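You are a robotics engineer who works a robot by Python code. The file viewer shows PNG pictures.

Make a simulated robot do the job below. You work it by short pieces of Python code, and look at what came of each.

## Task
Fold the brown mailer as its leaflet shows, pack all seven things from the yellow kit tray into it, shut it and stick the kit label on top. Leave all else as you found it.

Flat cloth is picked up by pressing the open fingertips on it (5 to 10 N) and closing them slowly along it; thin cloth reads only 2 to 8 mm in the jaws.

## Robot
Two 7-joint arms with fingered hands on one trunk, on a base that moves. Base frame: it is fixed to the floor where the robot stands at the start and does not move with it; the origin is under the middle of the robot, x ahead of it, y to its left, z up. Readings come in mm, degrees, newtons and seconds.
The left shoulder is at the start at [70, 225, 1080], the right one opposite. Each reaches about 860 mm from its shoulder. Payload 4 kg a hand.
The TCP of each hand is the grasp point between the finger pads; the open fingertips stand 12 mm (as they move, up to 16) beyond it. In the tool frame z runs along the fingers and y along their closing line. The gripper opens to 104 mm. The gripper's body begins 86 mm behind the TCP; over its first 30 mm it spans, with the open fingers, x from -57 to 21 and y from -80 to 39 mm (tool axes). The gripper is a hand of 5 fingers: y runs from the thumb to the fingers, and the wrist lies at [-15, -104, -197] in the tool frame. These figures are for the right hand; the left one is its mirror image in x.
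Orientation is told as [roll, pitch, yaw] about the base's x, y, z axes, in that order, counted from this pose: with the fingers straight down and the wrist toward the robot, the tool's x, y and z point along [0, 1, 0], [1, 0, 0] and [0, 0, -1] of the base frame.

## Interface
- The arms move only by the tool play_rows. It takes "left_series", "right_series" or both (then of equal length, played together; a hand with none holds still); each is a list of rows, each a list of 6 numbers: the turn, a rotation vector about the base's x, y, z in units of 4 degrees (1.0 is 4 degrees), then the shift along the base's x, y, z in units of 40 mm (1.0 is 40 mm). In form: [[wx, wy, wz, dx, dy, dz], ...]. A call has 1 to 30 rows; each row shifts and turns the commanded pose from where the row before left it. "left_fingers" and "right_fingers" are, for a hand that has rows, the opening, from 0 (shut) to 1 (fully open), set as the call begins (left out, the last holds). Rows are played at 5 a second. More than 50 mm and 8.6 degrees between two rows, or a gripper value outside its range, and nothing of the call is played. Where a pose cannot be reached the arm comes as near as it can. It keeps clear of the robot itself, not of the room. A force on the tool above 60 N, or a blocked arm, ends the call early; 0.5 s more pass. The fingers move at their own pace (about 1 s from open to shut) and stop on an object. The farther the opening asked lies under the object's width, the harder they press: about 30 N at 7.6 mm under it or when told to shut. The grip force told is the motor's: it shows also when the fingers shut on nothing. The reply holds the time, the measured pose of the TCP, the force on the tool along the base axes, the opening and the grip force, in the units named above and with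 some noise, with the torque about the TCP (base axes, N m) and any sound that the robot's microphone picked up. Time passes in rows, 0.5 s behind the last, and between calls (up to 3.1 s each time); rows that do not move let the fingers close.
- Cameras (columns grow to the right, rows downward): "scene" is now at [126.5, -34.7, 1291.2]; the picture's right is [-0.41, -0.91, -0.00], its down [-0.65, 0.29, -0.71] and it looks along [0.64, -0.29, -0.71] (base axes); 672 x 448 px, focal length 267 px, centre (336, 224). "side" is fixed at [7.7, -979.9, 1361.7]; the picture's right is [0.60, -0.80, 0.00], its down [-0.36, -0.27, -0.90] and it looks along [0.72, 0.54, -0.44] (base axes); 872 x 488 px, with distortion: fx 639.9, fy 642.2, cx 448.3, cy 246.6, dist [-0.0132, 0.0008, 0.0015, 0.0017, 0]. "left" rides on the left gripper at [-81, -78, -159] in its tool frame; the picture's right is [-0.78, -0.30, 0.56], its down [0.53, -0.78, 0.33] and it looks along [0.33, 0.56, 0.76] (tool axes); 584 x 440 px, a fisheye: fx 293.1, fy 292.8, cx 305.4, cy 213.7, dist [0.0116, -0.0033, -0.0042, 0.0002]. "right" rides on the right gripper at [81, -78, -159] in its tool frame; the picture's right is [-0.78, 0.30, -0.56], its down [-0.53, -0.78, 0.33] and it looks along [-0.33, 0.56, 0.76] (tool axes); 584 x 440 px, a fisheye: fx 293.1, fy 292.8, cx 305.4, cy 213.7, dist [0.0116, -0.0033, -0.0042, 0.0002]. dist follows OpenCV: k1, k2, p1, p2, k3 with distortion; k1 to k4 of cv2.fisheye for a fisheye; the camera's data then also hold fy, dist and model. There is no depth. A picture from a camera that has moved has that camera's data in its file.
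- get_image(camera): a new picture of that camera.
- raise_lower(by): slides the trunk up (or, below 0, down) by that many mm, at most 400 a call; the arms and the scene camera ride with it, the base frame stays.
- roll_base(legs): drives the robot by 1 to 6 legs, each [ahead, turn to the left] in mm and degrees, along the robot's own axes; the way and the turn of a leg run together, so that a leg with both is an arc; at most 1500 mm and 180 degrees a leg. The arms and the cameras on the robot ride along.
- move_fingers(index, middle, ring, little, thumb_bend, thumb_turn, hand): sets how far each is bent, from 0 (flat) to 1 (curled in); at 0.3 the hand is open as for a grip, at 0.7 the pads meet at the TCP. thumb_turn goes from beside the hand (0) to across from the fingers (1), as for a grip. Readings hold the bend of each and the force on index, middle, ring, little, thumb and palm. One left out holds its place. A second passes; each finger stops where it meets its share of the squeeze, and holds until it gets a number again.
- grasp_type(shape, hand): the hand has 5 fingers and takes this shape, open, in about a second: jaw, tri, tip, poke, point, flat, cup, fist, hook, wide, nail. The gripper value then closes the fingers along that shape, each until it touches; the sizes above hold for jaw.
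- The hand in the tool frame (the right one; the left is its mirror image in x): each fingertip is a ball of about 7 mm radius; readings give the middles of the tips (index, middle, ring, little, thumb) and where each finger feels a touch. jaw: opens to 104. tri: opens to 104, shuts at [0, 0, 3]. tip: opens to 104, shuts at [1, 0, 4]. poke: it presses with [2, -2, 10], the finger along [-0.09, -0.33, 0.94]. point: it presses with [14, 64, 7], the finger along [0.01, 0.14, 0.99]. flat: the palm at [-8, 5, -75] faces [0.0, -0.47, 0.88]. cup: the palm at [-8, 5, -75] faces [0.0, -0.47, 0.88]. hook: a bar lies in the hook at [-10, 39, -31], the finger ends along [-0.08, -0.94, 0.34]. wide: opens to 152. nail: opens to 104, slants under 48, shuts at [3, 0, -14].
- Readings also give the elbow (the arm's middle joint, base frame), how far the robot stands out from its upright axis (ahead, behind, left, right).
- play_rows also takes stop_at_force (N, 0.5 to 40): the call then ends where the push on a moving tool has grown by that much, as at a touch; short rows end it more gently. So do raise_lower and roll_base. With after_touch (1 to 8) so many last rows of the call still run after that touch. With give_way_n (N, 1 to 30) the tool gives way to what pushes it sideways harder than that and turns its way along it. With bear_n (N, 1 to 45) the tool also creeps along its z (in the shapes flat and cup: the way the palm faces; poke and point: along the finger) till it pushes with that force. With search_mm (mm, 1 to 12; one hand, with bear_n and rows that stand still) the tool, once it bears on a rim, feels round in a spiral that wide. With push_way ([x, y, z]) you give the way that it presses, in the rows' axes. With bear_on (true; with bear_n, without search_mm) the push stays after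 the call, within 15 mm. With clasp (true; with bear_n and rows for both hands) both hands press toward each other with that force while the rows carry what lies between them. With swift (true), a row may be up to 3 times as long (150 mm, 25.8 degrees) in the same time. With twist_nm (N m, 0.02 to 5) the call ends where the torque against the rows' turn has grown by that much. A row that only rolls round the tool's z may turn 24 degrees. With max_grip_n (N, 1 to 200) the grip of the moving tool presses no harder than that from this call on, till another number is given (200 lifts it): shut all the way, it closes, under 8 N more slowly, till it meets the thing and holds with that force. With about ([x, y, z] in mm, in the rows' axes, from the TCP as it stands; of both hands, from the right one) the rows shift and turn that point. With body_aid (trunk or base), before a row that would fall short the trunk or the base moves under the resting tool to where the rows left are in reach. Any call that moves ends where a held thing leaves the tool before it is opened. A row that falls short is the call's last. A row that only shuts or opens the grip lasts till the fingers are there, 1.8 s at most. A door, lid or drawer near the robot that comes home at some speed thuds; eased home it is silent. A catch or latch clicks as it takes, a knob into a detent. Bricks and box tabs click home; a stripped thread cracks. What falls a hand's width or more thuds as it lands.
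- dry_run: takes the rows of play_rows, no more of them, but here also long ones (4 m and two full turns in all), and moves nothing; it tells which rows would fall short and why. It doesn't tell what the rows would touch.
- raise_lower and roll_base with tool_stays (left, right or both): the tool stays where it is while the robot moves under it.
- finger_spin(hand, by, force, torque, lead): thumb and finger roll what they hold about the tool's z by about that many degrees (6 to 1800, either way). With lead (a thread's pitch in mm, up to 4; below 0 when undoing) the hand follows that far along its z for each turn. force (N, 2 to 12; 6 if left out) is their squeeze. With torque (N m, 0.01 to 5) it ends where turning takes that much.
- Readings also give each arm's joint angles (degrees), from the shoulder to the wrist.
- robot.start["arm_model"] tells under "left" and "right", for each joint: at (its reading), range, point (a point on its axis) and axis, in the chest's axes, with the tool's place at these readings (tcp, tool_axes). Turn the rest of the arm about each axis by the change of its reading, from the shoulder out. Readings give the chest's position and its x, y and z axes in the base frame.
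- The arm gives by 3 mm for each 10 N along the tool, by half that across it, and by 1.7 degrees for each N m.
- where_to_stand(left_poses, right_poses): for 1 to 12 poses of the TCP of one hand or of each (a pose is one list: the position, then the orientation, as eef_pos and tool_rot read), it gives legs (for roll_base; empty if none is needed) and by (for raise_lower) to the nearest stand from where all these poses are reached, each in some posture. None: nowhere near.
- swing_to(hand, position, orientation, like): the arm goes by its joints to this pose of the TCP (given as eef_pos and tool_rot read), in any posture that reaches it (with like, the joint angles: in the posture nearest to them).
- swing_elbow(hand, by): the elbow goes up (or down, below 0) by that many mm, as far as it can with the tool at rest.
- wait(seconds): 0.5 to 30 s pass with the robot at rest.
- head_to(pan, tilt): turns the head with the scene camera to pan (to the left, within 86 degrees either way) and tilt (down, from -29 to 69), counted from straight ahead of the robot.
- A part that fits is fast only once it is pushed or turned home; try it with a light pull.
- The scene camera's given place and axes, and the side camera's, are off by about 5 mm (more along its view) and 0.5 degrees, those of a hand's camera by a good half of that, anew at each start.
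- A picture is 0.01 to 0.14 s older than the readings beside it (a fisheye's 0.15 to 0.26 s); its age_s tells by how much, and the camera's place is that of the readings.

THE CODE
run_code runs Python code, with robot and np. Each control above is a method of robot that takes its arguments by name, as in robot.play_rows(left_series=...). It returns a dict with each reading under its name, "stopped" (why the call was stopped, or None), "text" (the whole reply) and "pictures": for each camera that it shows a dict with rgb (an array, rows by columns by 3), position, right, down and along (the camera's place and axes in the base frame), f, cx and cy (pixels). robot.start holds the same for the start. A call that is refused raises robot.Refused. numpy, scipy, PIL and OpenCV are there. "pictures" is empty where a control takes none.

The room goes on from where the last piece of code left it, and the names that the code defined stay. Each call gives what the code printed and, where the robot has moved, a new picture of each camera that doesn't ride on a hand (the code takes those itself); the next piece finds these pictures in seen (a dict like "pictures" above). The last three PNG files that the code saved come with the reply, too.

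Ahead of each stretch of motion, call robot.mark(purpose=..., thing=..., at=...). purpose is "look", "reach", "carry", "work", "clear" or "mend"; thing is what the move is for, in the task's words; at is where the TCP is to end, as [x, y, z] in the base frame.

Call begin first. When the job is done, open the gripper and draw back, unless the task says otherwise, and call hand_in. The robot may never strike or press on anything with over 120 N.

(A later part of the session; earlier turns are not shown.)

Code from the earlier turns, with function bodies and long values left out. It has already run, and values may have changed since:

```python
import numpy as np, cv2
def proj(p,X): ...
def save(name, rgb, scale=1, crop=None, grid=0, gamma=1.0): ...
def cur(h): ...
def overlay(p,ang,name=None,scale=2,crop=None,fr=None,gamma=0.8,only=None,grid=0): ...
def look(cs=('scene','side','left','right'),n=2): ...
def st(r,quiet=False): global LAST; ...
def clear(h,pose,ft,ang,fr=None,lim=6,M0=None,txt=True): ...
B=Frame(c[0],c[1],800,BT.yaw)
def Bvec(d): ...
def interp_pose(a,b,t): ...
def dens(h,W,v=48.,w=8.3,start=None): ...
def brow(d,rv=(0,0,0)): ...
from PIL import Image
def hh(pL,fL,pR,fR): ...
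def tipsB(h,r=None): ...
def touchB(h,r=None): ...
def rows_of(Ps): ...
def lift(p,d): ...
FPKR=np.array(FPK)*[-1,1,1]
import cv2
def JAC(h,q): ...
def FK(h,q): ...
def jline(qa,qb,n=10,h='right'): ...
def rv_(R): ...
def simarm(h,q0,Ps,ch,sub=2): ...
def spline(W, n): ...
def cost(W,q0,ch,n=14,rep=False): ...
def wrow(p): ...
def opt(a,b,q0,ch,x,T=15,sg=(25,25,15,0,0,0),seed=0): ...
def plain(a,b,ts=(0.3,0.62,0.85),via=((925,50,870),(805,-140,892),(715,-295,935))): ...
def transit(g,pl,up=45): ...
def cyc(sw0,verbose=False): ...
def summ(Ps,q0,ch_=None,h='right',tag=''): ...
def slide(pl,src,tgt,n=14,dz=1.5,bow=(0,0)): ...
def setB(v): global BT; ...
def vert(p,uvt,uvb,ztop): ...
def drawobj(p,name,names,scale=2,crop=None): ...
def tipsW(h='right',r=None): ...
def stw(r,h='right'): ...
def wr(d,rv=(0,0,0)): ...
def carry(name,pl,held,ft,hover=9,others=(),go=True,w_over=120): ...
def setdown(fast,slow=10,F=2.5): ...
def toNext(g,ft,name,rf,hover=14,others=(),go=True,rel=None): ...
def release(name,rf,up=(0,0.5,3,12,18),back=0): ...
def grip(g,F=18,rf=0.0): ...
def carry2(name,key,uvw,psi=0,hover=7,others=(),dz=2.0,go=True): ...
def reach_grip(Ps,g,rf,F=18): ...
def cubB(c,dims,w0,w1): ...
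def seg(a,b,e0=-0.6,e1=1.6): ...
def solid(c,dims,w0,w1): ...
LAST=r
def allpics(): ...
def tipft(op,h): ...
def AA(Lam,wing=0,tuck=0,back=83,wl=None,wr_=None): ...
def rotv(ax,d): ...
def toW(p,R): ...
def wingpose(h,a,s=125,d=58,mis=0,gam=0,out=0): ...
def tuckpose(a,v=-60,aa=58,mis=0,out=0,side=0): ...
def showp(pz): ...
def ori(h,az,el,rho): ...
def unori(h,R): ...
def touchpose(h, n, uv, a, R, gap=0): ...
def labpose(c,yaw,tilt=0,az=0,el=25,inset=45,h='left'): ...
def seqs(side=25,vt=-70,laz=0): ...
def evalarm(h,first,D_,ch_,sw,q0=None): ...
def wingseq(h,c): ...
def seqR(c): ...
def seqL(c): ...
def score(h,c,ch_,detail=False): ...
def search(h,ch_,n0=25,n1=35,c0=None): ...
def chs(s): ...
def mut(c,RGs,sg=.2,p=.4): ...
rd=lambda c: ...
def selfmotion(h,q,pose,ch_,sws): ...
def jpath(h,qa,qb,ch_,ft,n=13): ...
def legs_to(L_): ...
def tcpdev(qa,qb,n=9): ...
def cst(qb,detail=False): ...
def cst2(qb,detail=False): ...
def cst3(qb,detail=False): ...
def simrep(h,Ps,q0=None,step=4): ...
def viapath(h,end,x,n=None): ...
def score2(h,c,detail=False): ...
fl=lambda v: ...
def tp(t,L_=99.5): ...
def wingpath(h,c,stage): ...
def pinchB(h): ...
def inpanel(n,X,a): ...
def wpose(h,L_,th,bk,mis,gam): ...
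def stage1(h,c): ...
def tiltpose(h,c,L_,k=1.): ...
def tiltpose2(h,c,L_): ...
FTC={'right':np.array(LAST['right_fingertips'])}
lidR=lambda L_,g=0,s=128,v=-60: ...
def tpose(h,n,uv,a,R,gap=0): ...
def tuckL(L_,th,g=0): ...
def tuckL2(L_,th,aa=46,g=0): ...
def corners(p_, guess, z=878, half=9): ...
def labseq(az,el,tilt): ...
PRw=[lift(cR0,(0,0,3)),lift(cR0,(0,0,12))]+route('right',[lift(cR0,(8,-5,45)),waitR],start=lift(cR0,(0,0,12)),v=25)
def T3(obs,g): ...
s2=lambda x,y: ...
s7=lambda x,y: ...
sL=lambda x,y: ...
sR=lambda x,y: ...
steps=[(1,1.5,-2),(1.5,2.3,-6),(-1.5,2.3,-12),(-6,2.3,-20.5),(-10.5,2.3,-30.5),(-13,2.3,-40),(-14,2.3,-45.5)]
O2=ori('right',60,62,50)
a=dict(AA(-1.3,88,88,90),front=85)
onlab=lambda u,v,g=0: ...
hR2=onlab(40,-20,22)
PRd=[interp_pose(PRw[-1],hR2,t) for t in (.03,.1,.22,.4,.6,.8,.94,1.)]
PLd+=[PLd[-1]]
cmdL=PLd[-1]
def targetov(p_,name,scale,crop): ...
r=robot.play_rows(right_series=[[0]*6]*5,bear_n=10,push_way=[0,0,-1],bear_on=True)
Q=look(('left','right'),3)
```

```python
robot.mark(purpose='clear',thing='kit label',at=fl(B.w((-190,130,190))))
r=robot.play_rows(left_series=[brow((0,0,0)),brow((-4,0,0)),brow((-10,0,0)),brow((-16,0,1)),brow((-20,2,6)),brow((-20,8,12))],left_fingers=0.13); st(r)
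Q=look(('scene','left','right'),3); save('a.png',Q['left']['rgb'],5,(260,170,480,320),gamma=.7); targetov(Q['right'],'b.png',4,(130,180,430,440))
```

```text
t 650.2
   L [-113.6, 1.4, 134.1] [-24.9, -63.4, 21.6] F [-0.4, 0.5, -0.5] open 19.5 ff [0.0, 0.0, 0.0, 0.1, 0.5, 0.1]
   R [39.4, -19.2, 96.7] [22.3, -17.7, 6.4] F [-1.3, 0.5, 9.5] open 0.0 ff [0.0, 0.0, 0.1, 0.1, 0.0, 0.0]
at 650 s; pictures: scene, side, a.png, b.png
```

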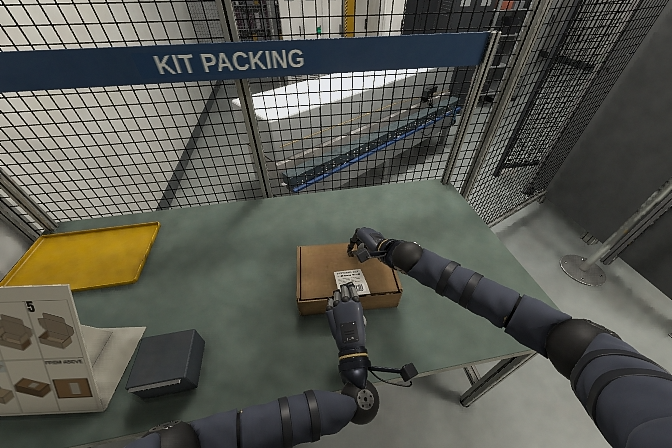

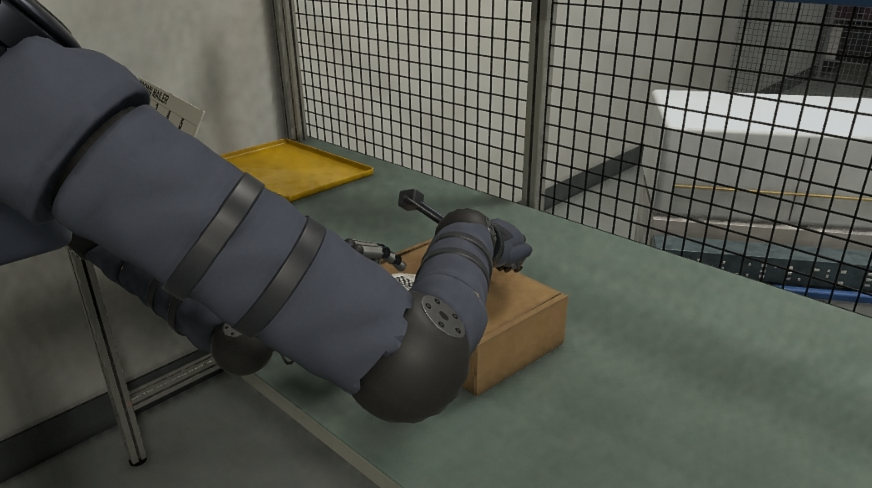

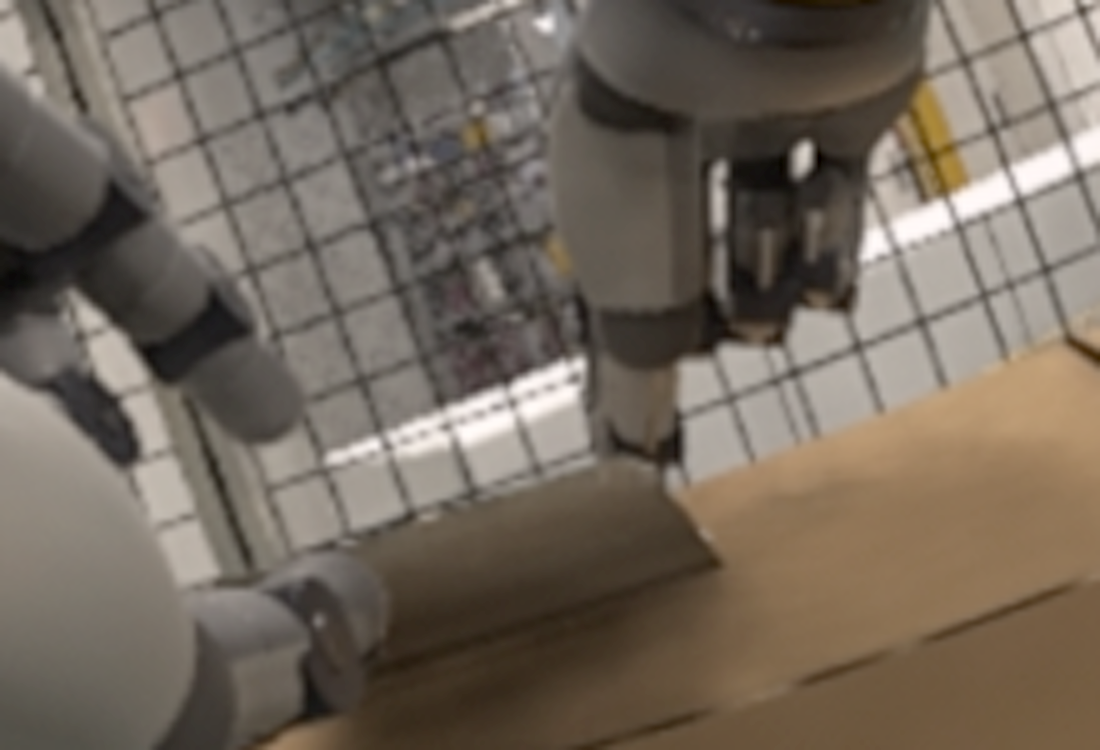

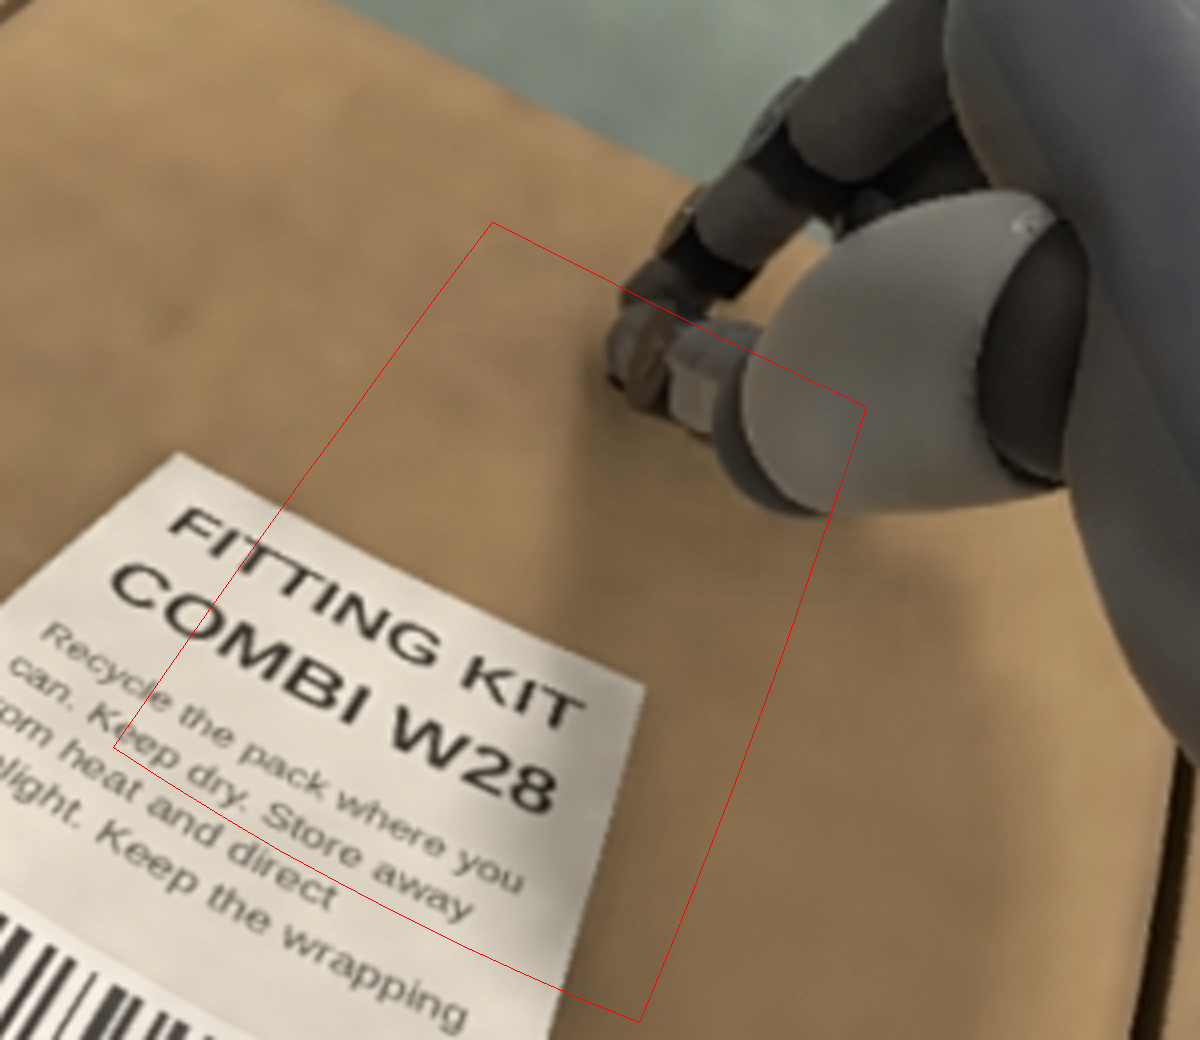

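```python
print(LAST['text'])
Q=look(('scene','side','left','right'),6); save('a.png',Q['left']['rgb'],6,(250,200,450,350),gamma=.55,grid=10); save('b.png',Q['right']['rgb'],3,(0,150,400,440),gamma=.8,grid=20)
overlay(Q['scene'],dict(AA(-1.3,88,88,90),front=85),'c.png',7,(270,210,430,350),only=('lid','front','rimL','rimR'))
```

```text
time: 650.2
left_eef_pos: [586.4, -457.2, 934.1]
left_tool_rot: [-24.9, -63.4, 10.8]
left_contact_force: [-0.3, 0.6, -0.5]
left_torque: [0.02, 0.02, 0.01]
left_opening: 19.5
left_grasp_force: 0.1
left_shape: tip
left_bend: [0.64, 0.93, 0.95, 0.96, 0.61, 1.0]
left_finger forces: [0.0, 0.0, 0.0, 0.1, 0.5, 0.1]
left_fingertips: [[-0.9, 13.6, 4.4], [8.0, -3.5, -47.1], [25.1, -6.6, -56.0], [37.1, -7.9, -62.7], [-0.2, -19.6, 1.7]]
left_touch: [-, -, -, -, [-0.8, -11.7, 1.3]]
left_joint angles: [24.8, 4.1, -85.6, 80.0, -78.3, -83.5, 113.8]
left_elbow: [365.8, -99.9, 994.3]
right_eef_pos: [732.8, -506.1, 896.7]
right_tool_rot: [22.3, -17.7, -4.4]
right_contact_force: [-1.2, 0.7, 9.5]
right_still pressing with: 10
right_torque: [-0.02, 0.02, -0.01]
right_opening: 0.0
right_grasp_force: 9.3
right_shape: tip
right_bend: [0.67, 1.0, 1.0, 1.0, 0.7, 1.0]
right_finger forces: [0.0, 0.0, 0.1, 0.1, 0.0, 0.0]
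right_fingertips: [[1.2, 7.7, 4.8], [-7.3, -2.3, -57.7], [-25.1, -4.1, -64.7], [-37.0, -6.8, -71.1], [0.6, -1.3, 2.2]]
right_joint angles: [39.4, 34.1, -59.2, 83.3, 24.9, -27.6, 55.5]
right_elbow: [303.4, -724.3, 1085.1]
left joints allow a turn about the tool's z of: [180.0, -30.0]
trunk travel left (down, up): [-790.0, 150.0]
robot x, y, heading: [116.0, -286.5, -10.0]
stands out: [672.0, 270.0, 308.0, 476.0]
chest position: [116.2, -287.1, 1294.0]
chest axes: [[0.9843, -0.1766, 0.0014], [0.1766, 0.9843, -0.0002], [-0.0013, 0.0005, 1.0]]
head pan, tilt: [-6.1, 44.0]
at 650 s; pictures: a.png, b.png, c.png
```

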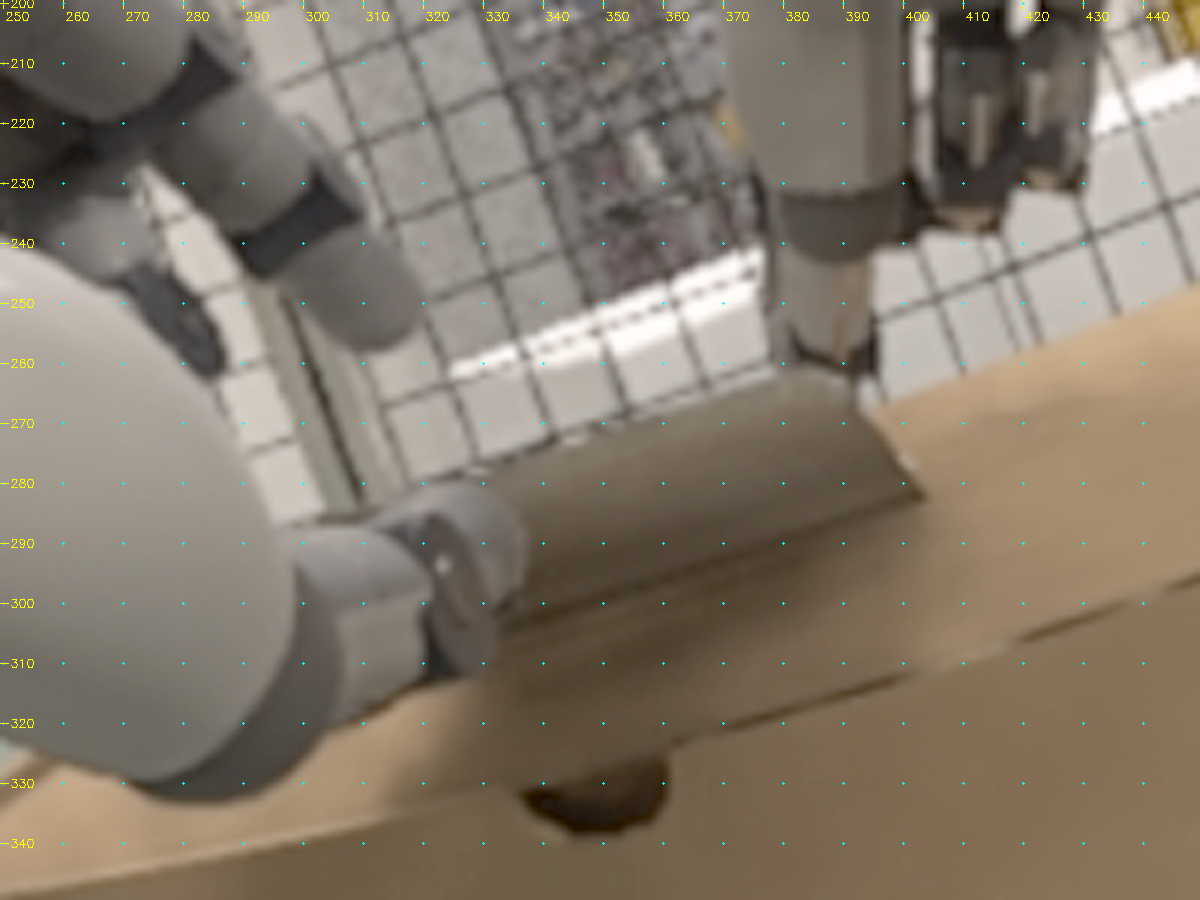

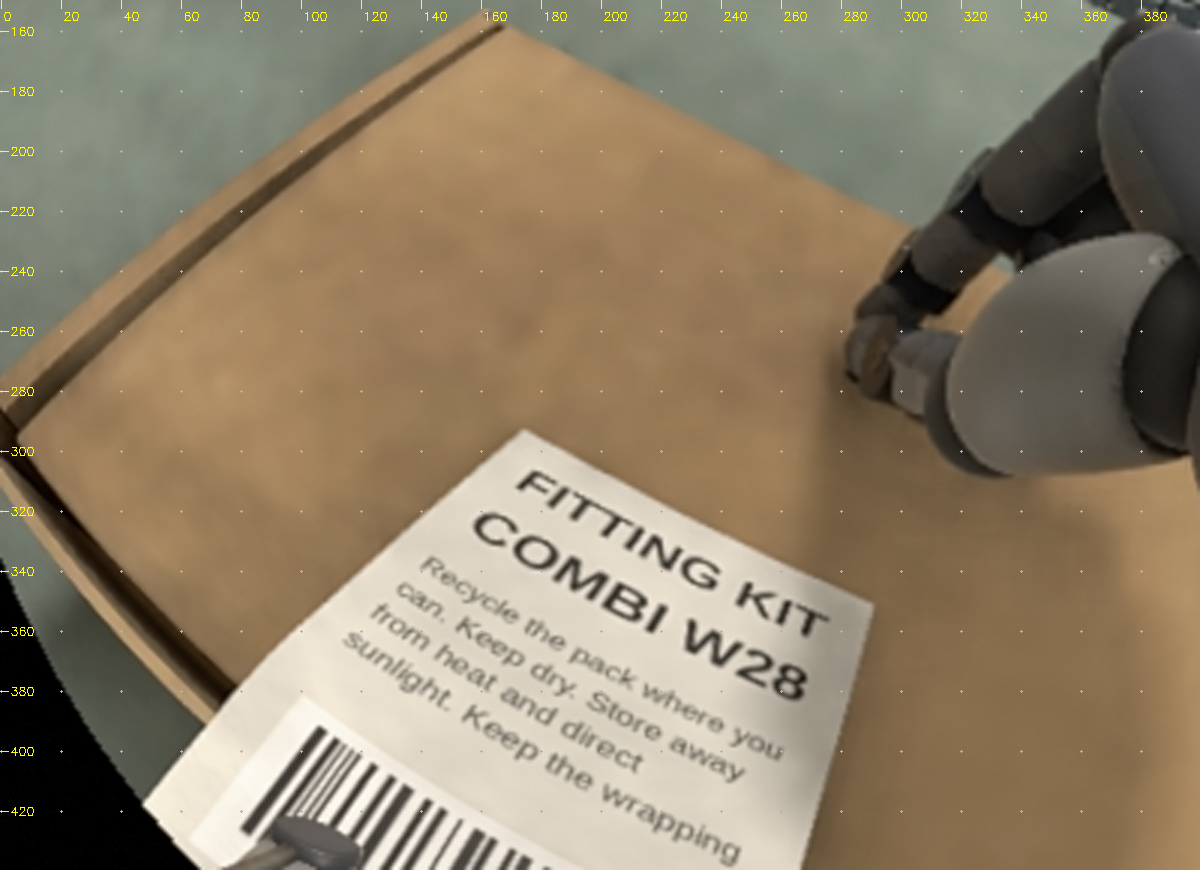

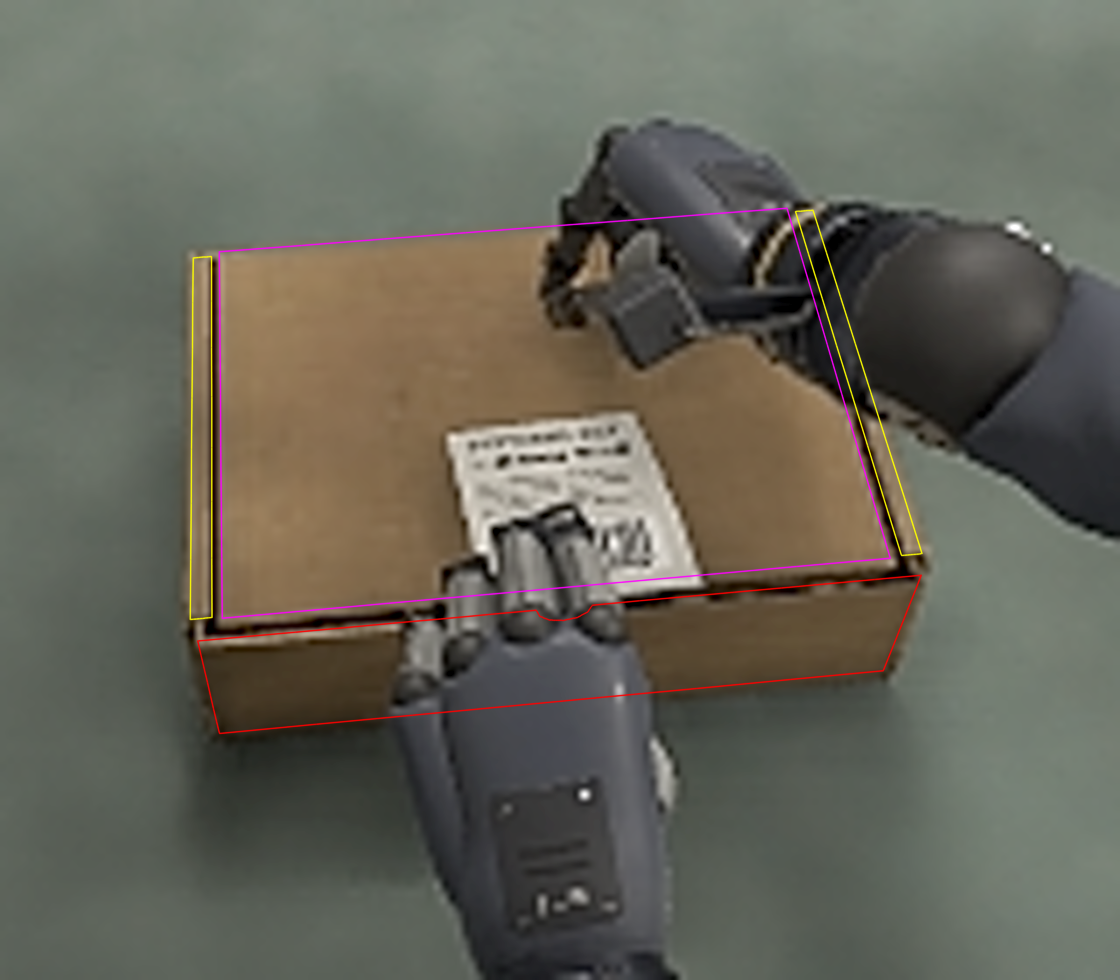

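```python
def lidview(p_,w=84,sc=3,ur=(-125,115),vr=(-160,160),gamma=.8):
    us=np.arange(ur[1],ur[0],-1/sc); vs=np.arange(vr[1],vr[0],-1/sc); V_,U_=np.meshgrid(vs,us)
    Wz=(w+1.3*U_/90 if w==84 else np.full_like(U_,w))
    uv=proj(p_,B.w(np.c_[U_.ravel(),V_.ravel(),Wz.ravel()])).reshape(*U_.shape,2).astype(np.float32)
    im=cv2.remap(p_['rgb'],uv[...,0],uv[...,1],cv2.INTER_CUBIC); im=(255*(im/255.)**gamma).astype(np.uint8)
    f=lambda u,v:(int((vr[1]-v)*sc),int((ur[1]-u)*sc))
    cv2.rectangle(im,f(91.5,127),f(-89,-127),(255,0,255),1); cv2.rectangle(im,f(57,20),f(-57,-56),(255,0,0),1); cv2.rectangle(im,f(93,140),f(-93,-140),(255,255,0),1)
    return im
Image.fromarray(lidview(Q['scene'])).save('a.png'); Image.fromarray(lidview(Q['right'])).save('b.png')
```

```text
at 650 s; pictures: a.png, b.png
```

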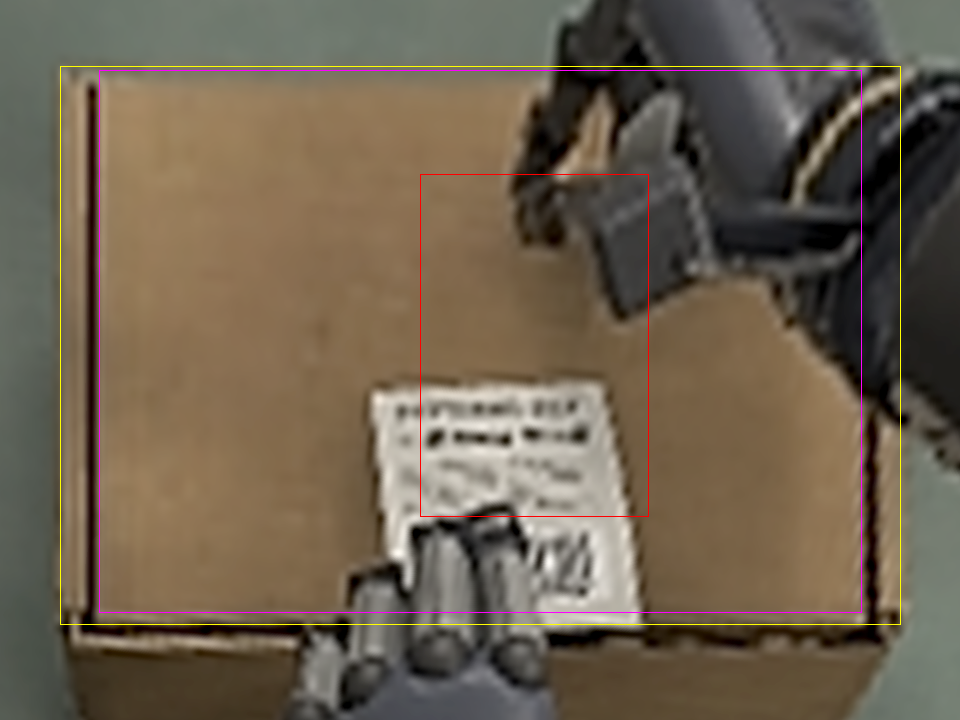

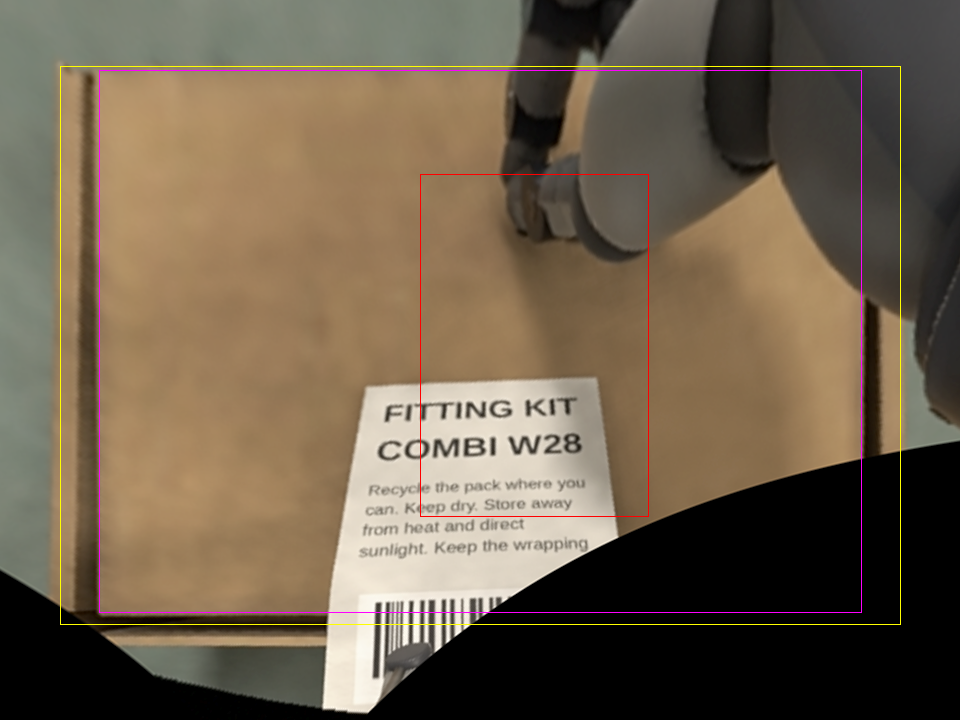

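```python
sL=lambda x,y:(250+x/6-.5,200+y/6-.5); sR=lambda x,y:(x/3-.5,150+y/3-.5); sS=lambda x,y:(270+x/7-.5,210+y/7-.5)
for nm,obs in (('far-right',[(Q['right'],sR(874,604),1),(Q['left'],sL(928,497),1)]),('far-left',[(Q['right'],sR(525,429),1),(Q['scene'],sS(446,433),.3)]),('near-right',[(Q['scene'],sS(703,581),1),(Q['left'],sL(835,365),1)]),('near-left',[(Q['right'],sR(142,805),1),(Q['scene'],sS(480,590),.01)])):
    s=T3(obs,B.w((0,0,120))); print(nm,B.l(s.x).round(1),s.fun.round(1))
print(tipsB('left')[4],touchB('left'))
save('a.png',Q['side']['rgb'],12,(340,225,440,305),gamma=.6)
save('b.png',Q['left']['rgb'],14,(285,255,365,325),gamma=.55)
```

```text
far-right [ -9.9 -38.7  82.5] [-0.1 -0.   0.  -0. ]
far-left [-14.6  37.2  85.6] [-0.   0.1 -0.2 -0.4]
near-right [-114.9  -46.6  121.1] [ 0.4 -0.2 -0.3  0.3]
near-left [-112.2   33.   123.9] [ 0.  0. -0. -0.]
[-120.2, -2.1, 115.9] [None, None, None, None, [-117.3, -1.4, 123.3]]
at 650 s; pictures: a.png, b.png
```

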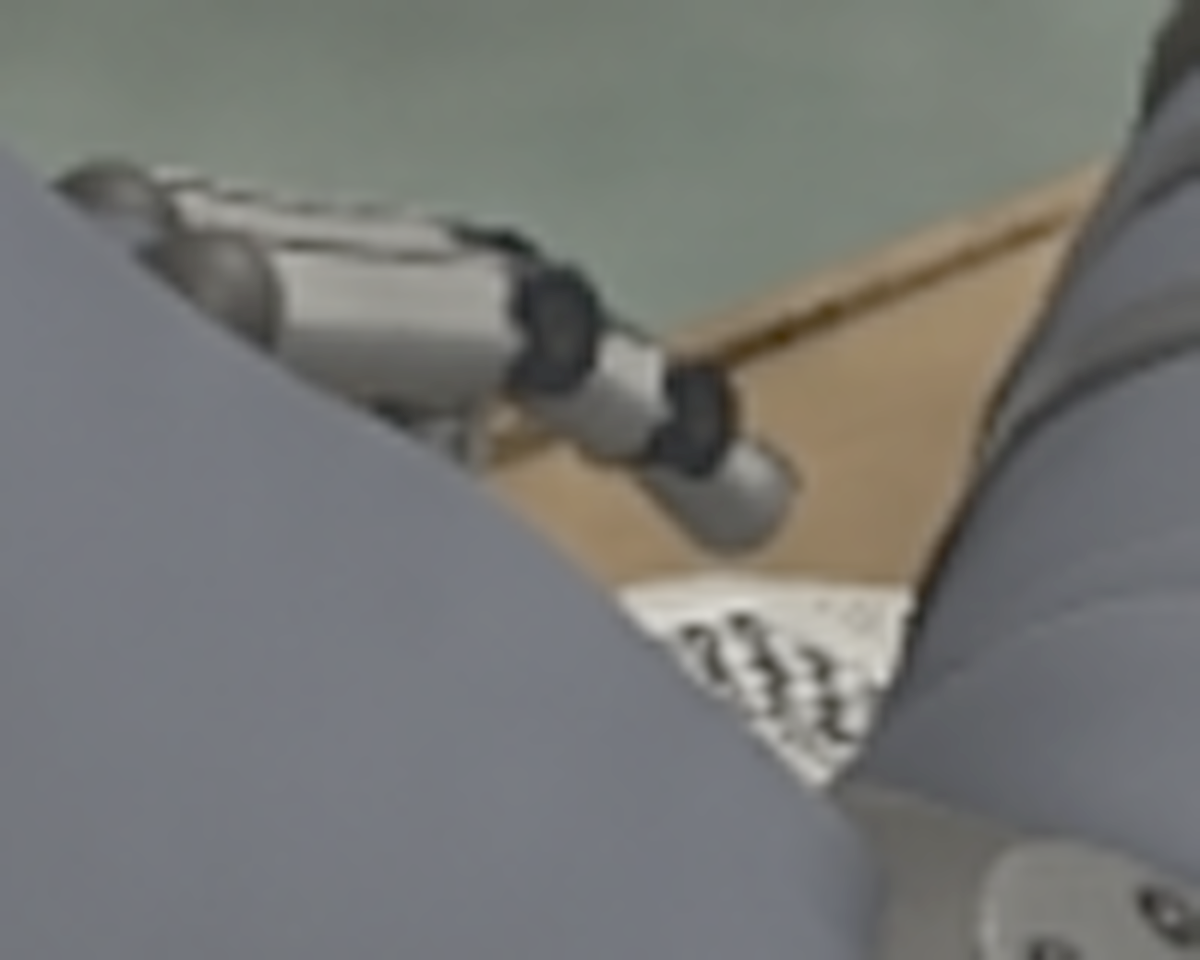

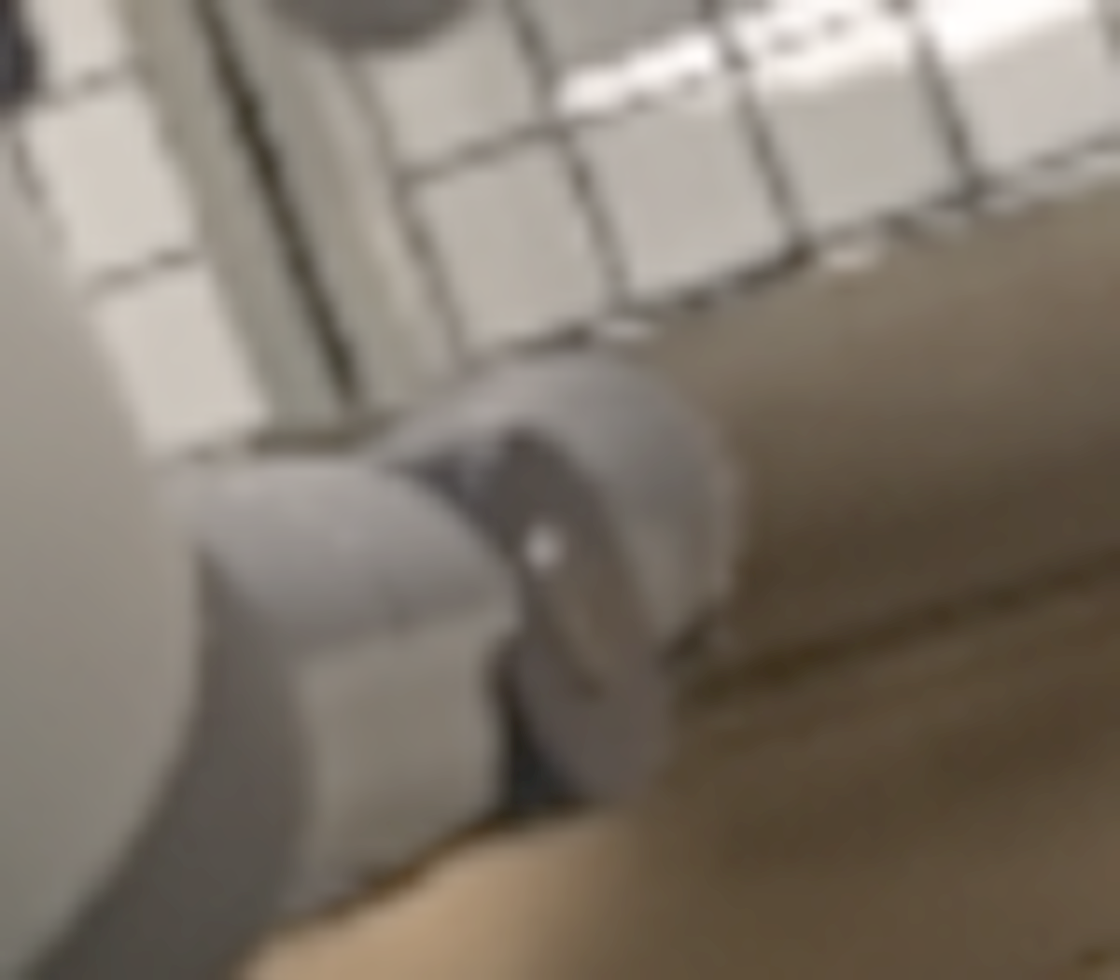

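```python
o=B.w((-2,.5,0)); setB((o[0],o[1],-10.8)); a=dict(AA(-1.3,88,88,90),front=85)
def pokepose(u,v,o_,g=0):
    R=ori('right',*o_); return toW(np.array([u,v,84.3+1.3*u/90+7.3+g])-R@FPKR[0],R)
finL=(B.w((-38,-14,121)),cur('left')[1])
for o_ in ((70,48,0),(80,50,0),(60,52,0),(70,55,0),(90,50,0),(70,50,20),(85,52,15)):
    pz=pokepose(42,-18,o_); p2=pokepose(12,-18,o_); p4=pokepose(-44,-18,o_)
    print(o_,clear('right',pz,FPKR,a,lim=15),hh(finL,tipft(.2,'left'),pz,FPKR),hh(finL,tipft(.2,'left'),p2,FPKR)[0]); simrep('right',dens('right',[lift(pz,(0,0,30)),pz,p2,p4],v=40,w=8))
```

```text
(70, 48, 0) index-lid:-0.6, thumb-lid:6.2 (50.0, np.str_('index'), np.str_('index')) 21.3
right n 12 marg [100.0, 49.0, 33.0, 38.0, 121.0, 59.0, 116.0] q6 -28.0 56.0 dq 14.0 ey 353.0 leaf 655 err 0.0 sw [70, 107, 116] qe [65.0, 41.0, -111.0, 71.0, 28.0, 42.0, 38.0]
(80, 50, 0) index-lid:-0.6, thumb-lid:7.0 (51.7, np.str_('index'), np.str_('index')) 22.3
right n 13 marg [0.0, 0.0, 0.0, 0.0, 0.0, 0.0, 0.0] q6 -115.0 80.0 dq 344.0 ey 86.0 leaf 656 err 1124.0 sw [71, 116, 127, 157] qe [-66.0, -23.0, -147.0, 2.0, -164.0, -115.0, 172.0]
(60, 52, 0) index-lid:-0.6, thumb-lid:8.1 (44.6, np.str_('index'), np.str_('thumb')) 20.6
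right n 11 marg [100.0, 57.0, 38.0, 57.0, 124.0, 80.0, 116.0] q6 -28.0 35.0 dq 11.0 ey 392.0 leaf 653 err 0.0 sw [69, 102, 107] qe [59.0, 46.0, -102.0, 82.0, 33.0, 24.0, 31.0]
(70, 55, 0) index-lid:-0.6, thumb-lid:9.4 (49.4, np.str_('index'), np.str_('thumb')) 21.9
right n 12 marg [92.0, 49.0, 21.0, 45.0, 115.0, 66.0, 116.0] q6 -28.0 49.0 dq 17.0 ey 355.0 leaf 654 err 0.0 sw [71, 114, 125] qe [74.0, 40.0, -122.0, 75.0, 34.0, 36.0, 37.0]
(90, 50, 0) index-lid:-0.6, thumb-lid:6.9 (52.3, np.str_('index'), np.str_('index')) 22.6
right n 14 marg [0.0, 0.0, 0.0, 0.0, 0.0, 0.0, 0.0] q6 -115.0 83.0 dq 252.0 ey 86.0 leaf 658 err 1204.5 sw [72, 121, -47, 157] qe [-66.0, -23.0, -147.0, 2.0, -164.0, -115.0, 172.0]
(70, 50, 20) index-lid:-0.6, thumb-lid:8.9 (47.4, np.str_('index'), np.str_('thumb')) 25.0
right n 10 marg [99.0, 56.0, 35.0, 56.0, 118.0, 79.0, 116.0] q6 -28.0 36.0 dq 15.0 ey 388.0 leaf 655 err 0.0 sw [70, 108, 108] qe [60.0, 46.0, -104.0, 81.0, 41.0, 25.0, 37.0]
(85, 52, 15) index-lid:-0.6, thumb-lid:9.1 (55.8, np.str_('index'), np.str_('thumb')) 29.3
right n 12 marg [92.0, 41.0, 15.0, 26.0, 107.0, 50.0, 108.0] q6 -28.0 65.0 dq 24.0 ey 312.0 leaf 657 err 0.1 sw [72, 123, 134] qe [76.0, 34.0, -130.0, 66.0, 37.0, 48.0, 47.0]
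at 650 s; pictures: none, as the robot has not moved
```

```python
for o_ in ((40,52,30),(45,55,35),(50,55,40),(35,55,20),(45,58,25),(55,52,50),(40,60,20)):
    pz=pokepose(42,-18,o_); p2=pokepose(12,-18,o_); p4=pokepose(-44,-18,o_); dn=ori('right',*o_).T@[0,0,-1]
    print(o_,dn.round(2),clear('right',pz,FPKR,a,lim=15),hh(finL,tipft(.2,'left'),pz,FPKR)[0],hh(finL,tipft(.2,'left'),p2,FPKR)); simrep('right',dens('right',[lift(pz,(0,0,30)),pz,p2,p4],v=40,w=8))
```

```text
(40, 52, 30) [-0.31 -0.53  0.79] index-lid:-0.6, thumb-lid:11.1 5.0 (8.7, np.str_('thumb'), np.str_('thumb'))
right n 6 marg [74.0, 50.0, 88.0, 42.0, 139.0, 87.0, 108.0] q6 -28.0 -19.0 dq 14.0 ey 365.0 leaf 633 err 0.0 sw [57, 44] qe [8.0, 30.0, -37.0, 102.0, -13.0, -24.0, 64.0]
(45, 55, 35) [-0.33 -0.47  0.82] index-lid:-0.6, thumb-lid:12.8 13.1 (9.5, np.str_('index'), np.str_('thumb'))
right n 6 marg [78.0, 53.0, 88.0, 42.0, 139.0, 87.0, 108.0] q6 -28.0 -22.0 dq 10.0 ey 379.0 leaf 636 err 0.0 sw [59, 50] qe [12.0, 34.0, -41.0, 102.0, -6.0, -27.0, 64.0]
(50, 55, 40) [-0.37 -0.44  0.82] index-lid:-0.6, thumb-lid:13.5 18.6 (10.4, np.str_('index'), np.str_('thumb'))
right n 6 marg [80.0, 55.0, 88.0, 42.0, 139.0, 87.0, 109.0] q6 -28.0 -21.0 dq 7.0 ey 385.0 leaf 641 err 0.0 sw [61, 53] qe [14.0, 35.0, -42.0, 102.0, -0.0, -26.0, 63.0]
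(35, 55, 20) [-0.2  -0.54  0.82] index-lid:-0.6, thumb-lid:11.2 1.6 (8.2, np.str_('index'), np.str_('thumb'))
right n 7 marg [77.0, 52.0, 88.0, 42.0, 139.0, 87.0, 112.0] q6 -28.0 -21.0 dq 9.0 ey 374.0 leaf 631 err 0.0 sw [61, 50] qe [11.0, 33.0, -41.0, 102.0, -13.0, -26.0, 60.0]
(45, 58, 25) [-0.22 -0.48  0.85] index-lid:-0.6, thumb-lid:12.8 13.9 (11.1, np.str_('index'), np.str_('thumb'))
right n 6 marg [85.0, 57.0, 88.0, 43.0, 139.0, 87.0, 116.0] q6 -28.0 -17.0 dq 7.0 ey 398.0 leaf 643 err 0.0 sw [64, 59] qe [19.0, 39.0, -48.0, 101.0, 2.0, -23.0, 55.0]
(55, 52, 50) [-0.47 -0.4   0.79] index-lid:-0.6, thumb-lid:13.9, ring-lid:14.6 22.1 (11.5, np.str_('index'), np.str_('thumb'))
right n 6 marg [78.0, 54.0, 88.0, 43.0, 139.0, 87.0, 106.0] q6 -28.0 -20.0 dq 7.0 ey 382.0 leaf 643 err 0.0 sw [60, 51] qe [12.0, 34.0, -40.0, 101.0, 2.0, -26.0, 66.0]
(40, 60, 20) [-0.17 -0.47  0.87] index-lid:-0.6, thumb-lid:13.1 10.8 (8.7, np.str_('index'), np.str_('thenar'))
right n 6 marg [86.0, 57.0, 88.0, 42.0, 139.0, 87.0, 116.0] q6 -28.0 -21.0 dq 7.0 ey 396.0 leaf 639 err 0.0 sw [64, 59] qe [20.0, 39.0, -49.0, 102.0, -1.0, -27.0, 56.0]
at 650 s; pictures: none, as the robot has not moved
```

```python
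OP_=(56,55,42)
robot.mark(purpose='mend',thing='kit label',at=fl(pokepose(45,-22,OP_,32)[0]))
c0=cur('right'); hP=pokepose(45,-22,OP_,32)
r=robot.play_rows(right_series=rows_of([lift(c0,(0,0,-6))]+[lift(c0,(0,0,2))]+[interp_pose(lift(c0,(0,0,2)),hP,t) for t in (.3,.7,1)])); st(r,True)
r=robot.grasp_type(shape='poke',hand='right'); st(r); print(tipsB('right')[0],r['right_fingertips'])
robot.mark(purpose='mend',thing='kit label',at=fl(finL[0]))
r=robot.play_rows(left_series=[brow((2,-.5,0)),brow((4,-1,0)),brow((5,-1.2,0)),brow((5,-1.2,0)),brow((4,-1,0)),brow((0,0,0))]); st(r); print(touchB('left'))
Q=look(('scene','left','right'),4); save('a.png',Q['left']['rgb'],6,(250,200,450,350),gamma=.55,grid=10); Image.fromarray(lidview(Q['right'])).save('b.png'); Image.fromarray(lidview(Q['scene'])).save('c.png')
```

```text
t 653.3
   L [-109.1, 0.2, 135.3] [-24.9, -63.4, 21.7] F [-1.0, 0.5, 0.0] open 16.8 ff [0.1, 0.0, 0.0, 0.1, 0.7, 0.1]
   R [44.7, -25.6, 123.2] [24.9, -24.7, 8.4] F [0.9, -0.1, 0.3] open 0.0 ff [0.0, 0.1, 0.0, 0.0, 0.1, 0.1]
[50.3, -22.0, 120.9] [[0.5, 4.6, 5.3], [-9.4, -3.0, -43.3], [-24.8, -6.2, -50.6], [-37.2, -7.5, -59.4], [11.5, -0.4, -38.7]]
t 654.9
   L [-89.3, -5.0, 134.6] [-25.1, -63.5, 21.7] F [-0.6, -0.3, 0.8] open 20.4 ff [0.0, 0.1, 0.0, 0.0, 0.6, 0.1]
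   R [44.7, -25.6, 123.1] [25.0, -24.8, 8.5] F [-0.1, -0.0, 1.0] open 0.0 ff [0.0, 0.1, 0.0, 0.0, 0.0, 0.0]
[None, None, None, None, [-93.4, -8.0, 122.7]]
at 656 s; pictures: scene, side, a.png, b.png, c.png
```

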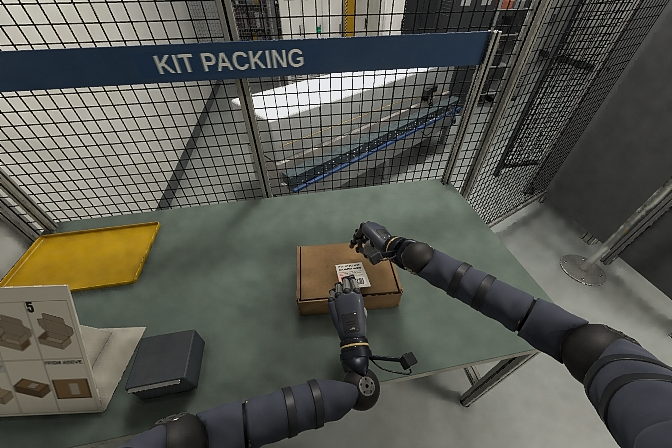

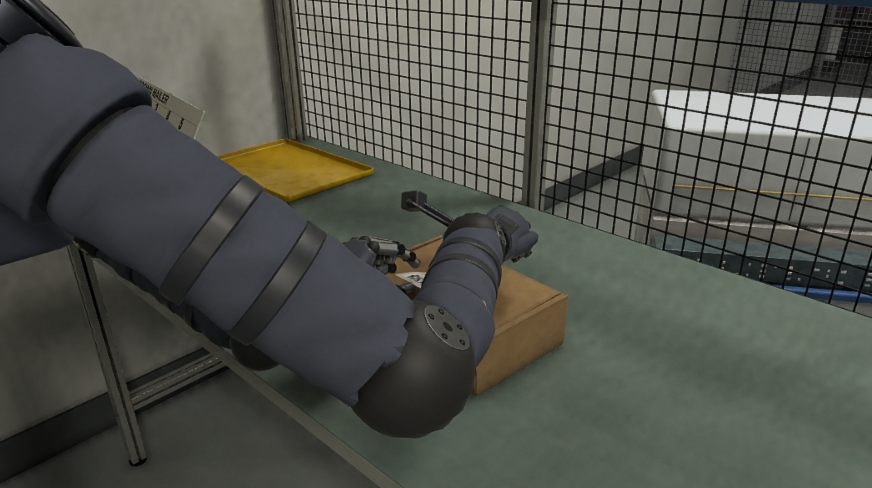

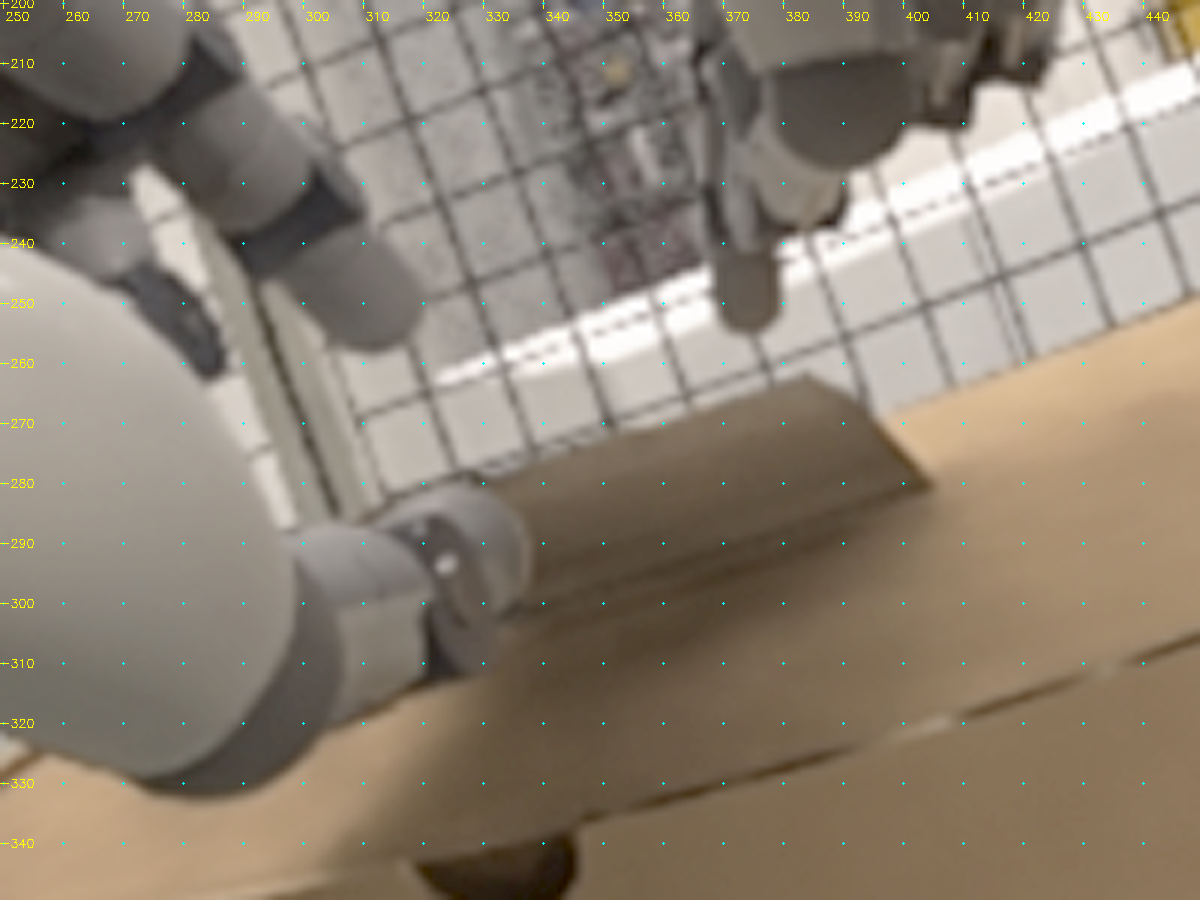

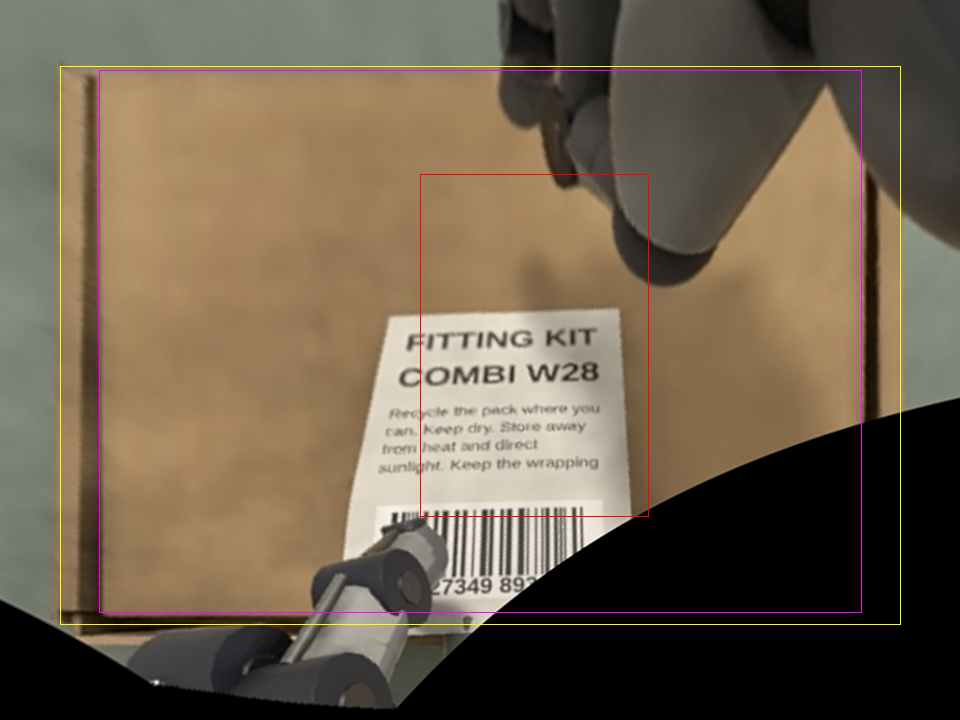

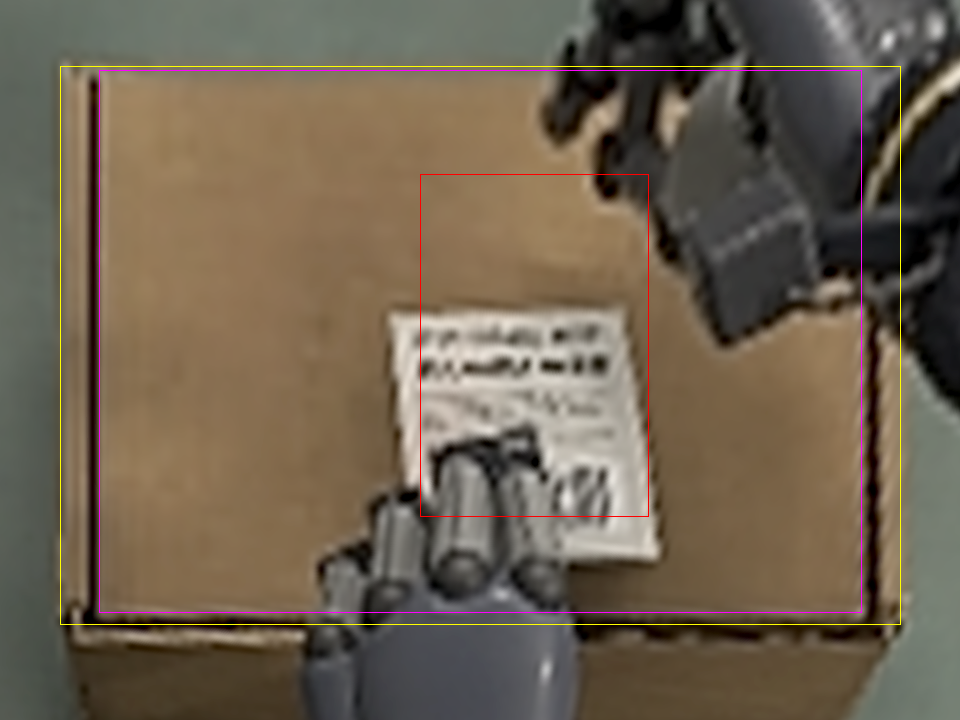

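```python
c0=cur('left'); piv=B.w((11.5,-8.3,85)); Rz_=rotv([0,0,1],-1.7)
endL=(piv+Rz_@(c0[0]-piv)+Bvec((41,-9.7,-13)),Rz_@c0[1])
Ps=[interp_pose(c0,endL,t) for t in (.08,.25,.45,.65,.83,.95,1,1)]
print(hh(endL,np.array(LAST['left_fingertips']),cur('right'),FPKR),clear('left',endL,np.array(LAST['left_fingertips']),a,lim=16))
r=robot.play_rows(left_series=rows_of([c0]+Ps)); st(r); print(touchB('left'),tipsB('left')[4])
Q=look(('scene','left','right'),4); save('a.png',Q['left']['rgb'],6,(250,200,450,350),gamma=.55,grid=10); Image.fromarray(lidview(Q['right'])).save('b.png'); Image.fromarray(lidview(Q['scene'])).save('c.png')
```

```text
(45.7, np.str_('index'), np.str_('thenar')) thumb-lid:10.3, thumb-tuck:15.4, thumb-front:15.5
t 657.7
   L [-47.2, -12.5, 121.4] [-24.9, -63.5, 20.2] F [0.3, 0.1, 0.3] open 17.2 ff [0.0, 0.1, 0.0, 0.0, 0.7, 0.0]
   R [43.7, -26.5, 123.3] [25.0, -24.8, 8.5] F [-0.0, -0.4, 0.3] open 0.0 ff [0.0, 0.0, 0.0, 0.0, 0.0, 0.0]
[None, None, None, None, [-50.7, -15.4, 110.4]] [-53.1, -16.4, 103.6]
at 658 s; pictures: scene, side, a.png, b.png, c.png
```

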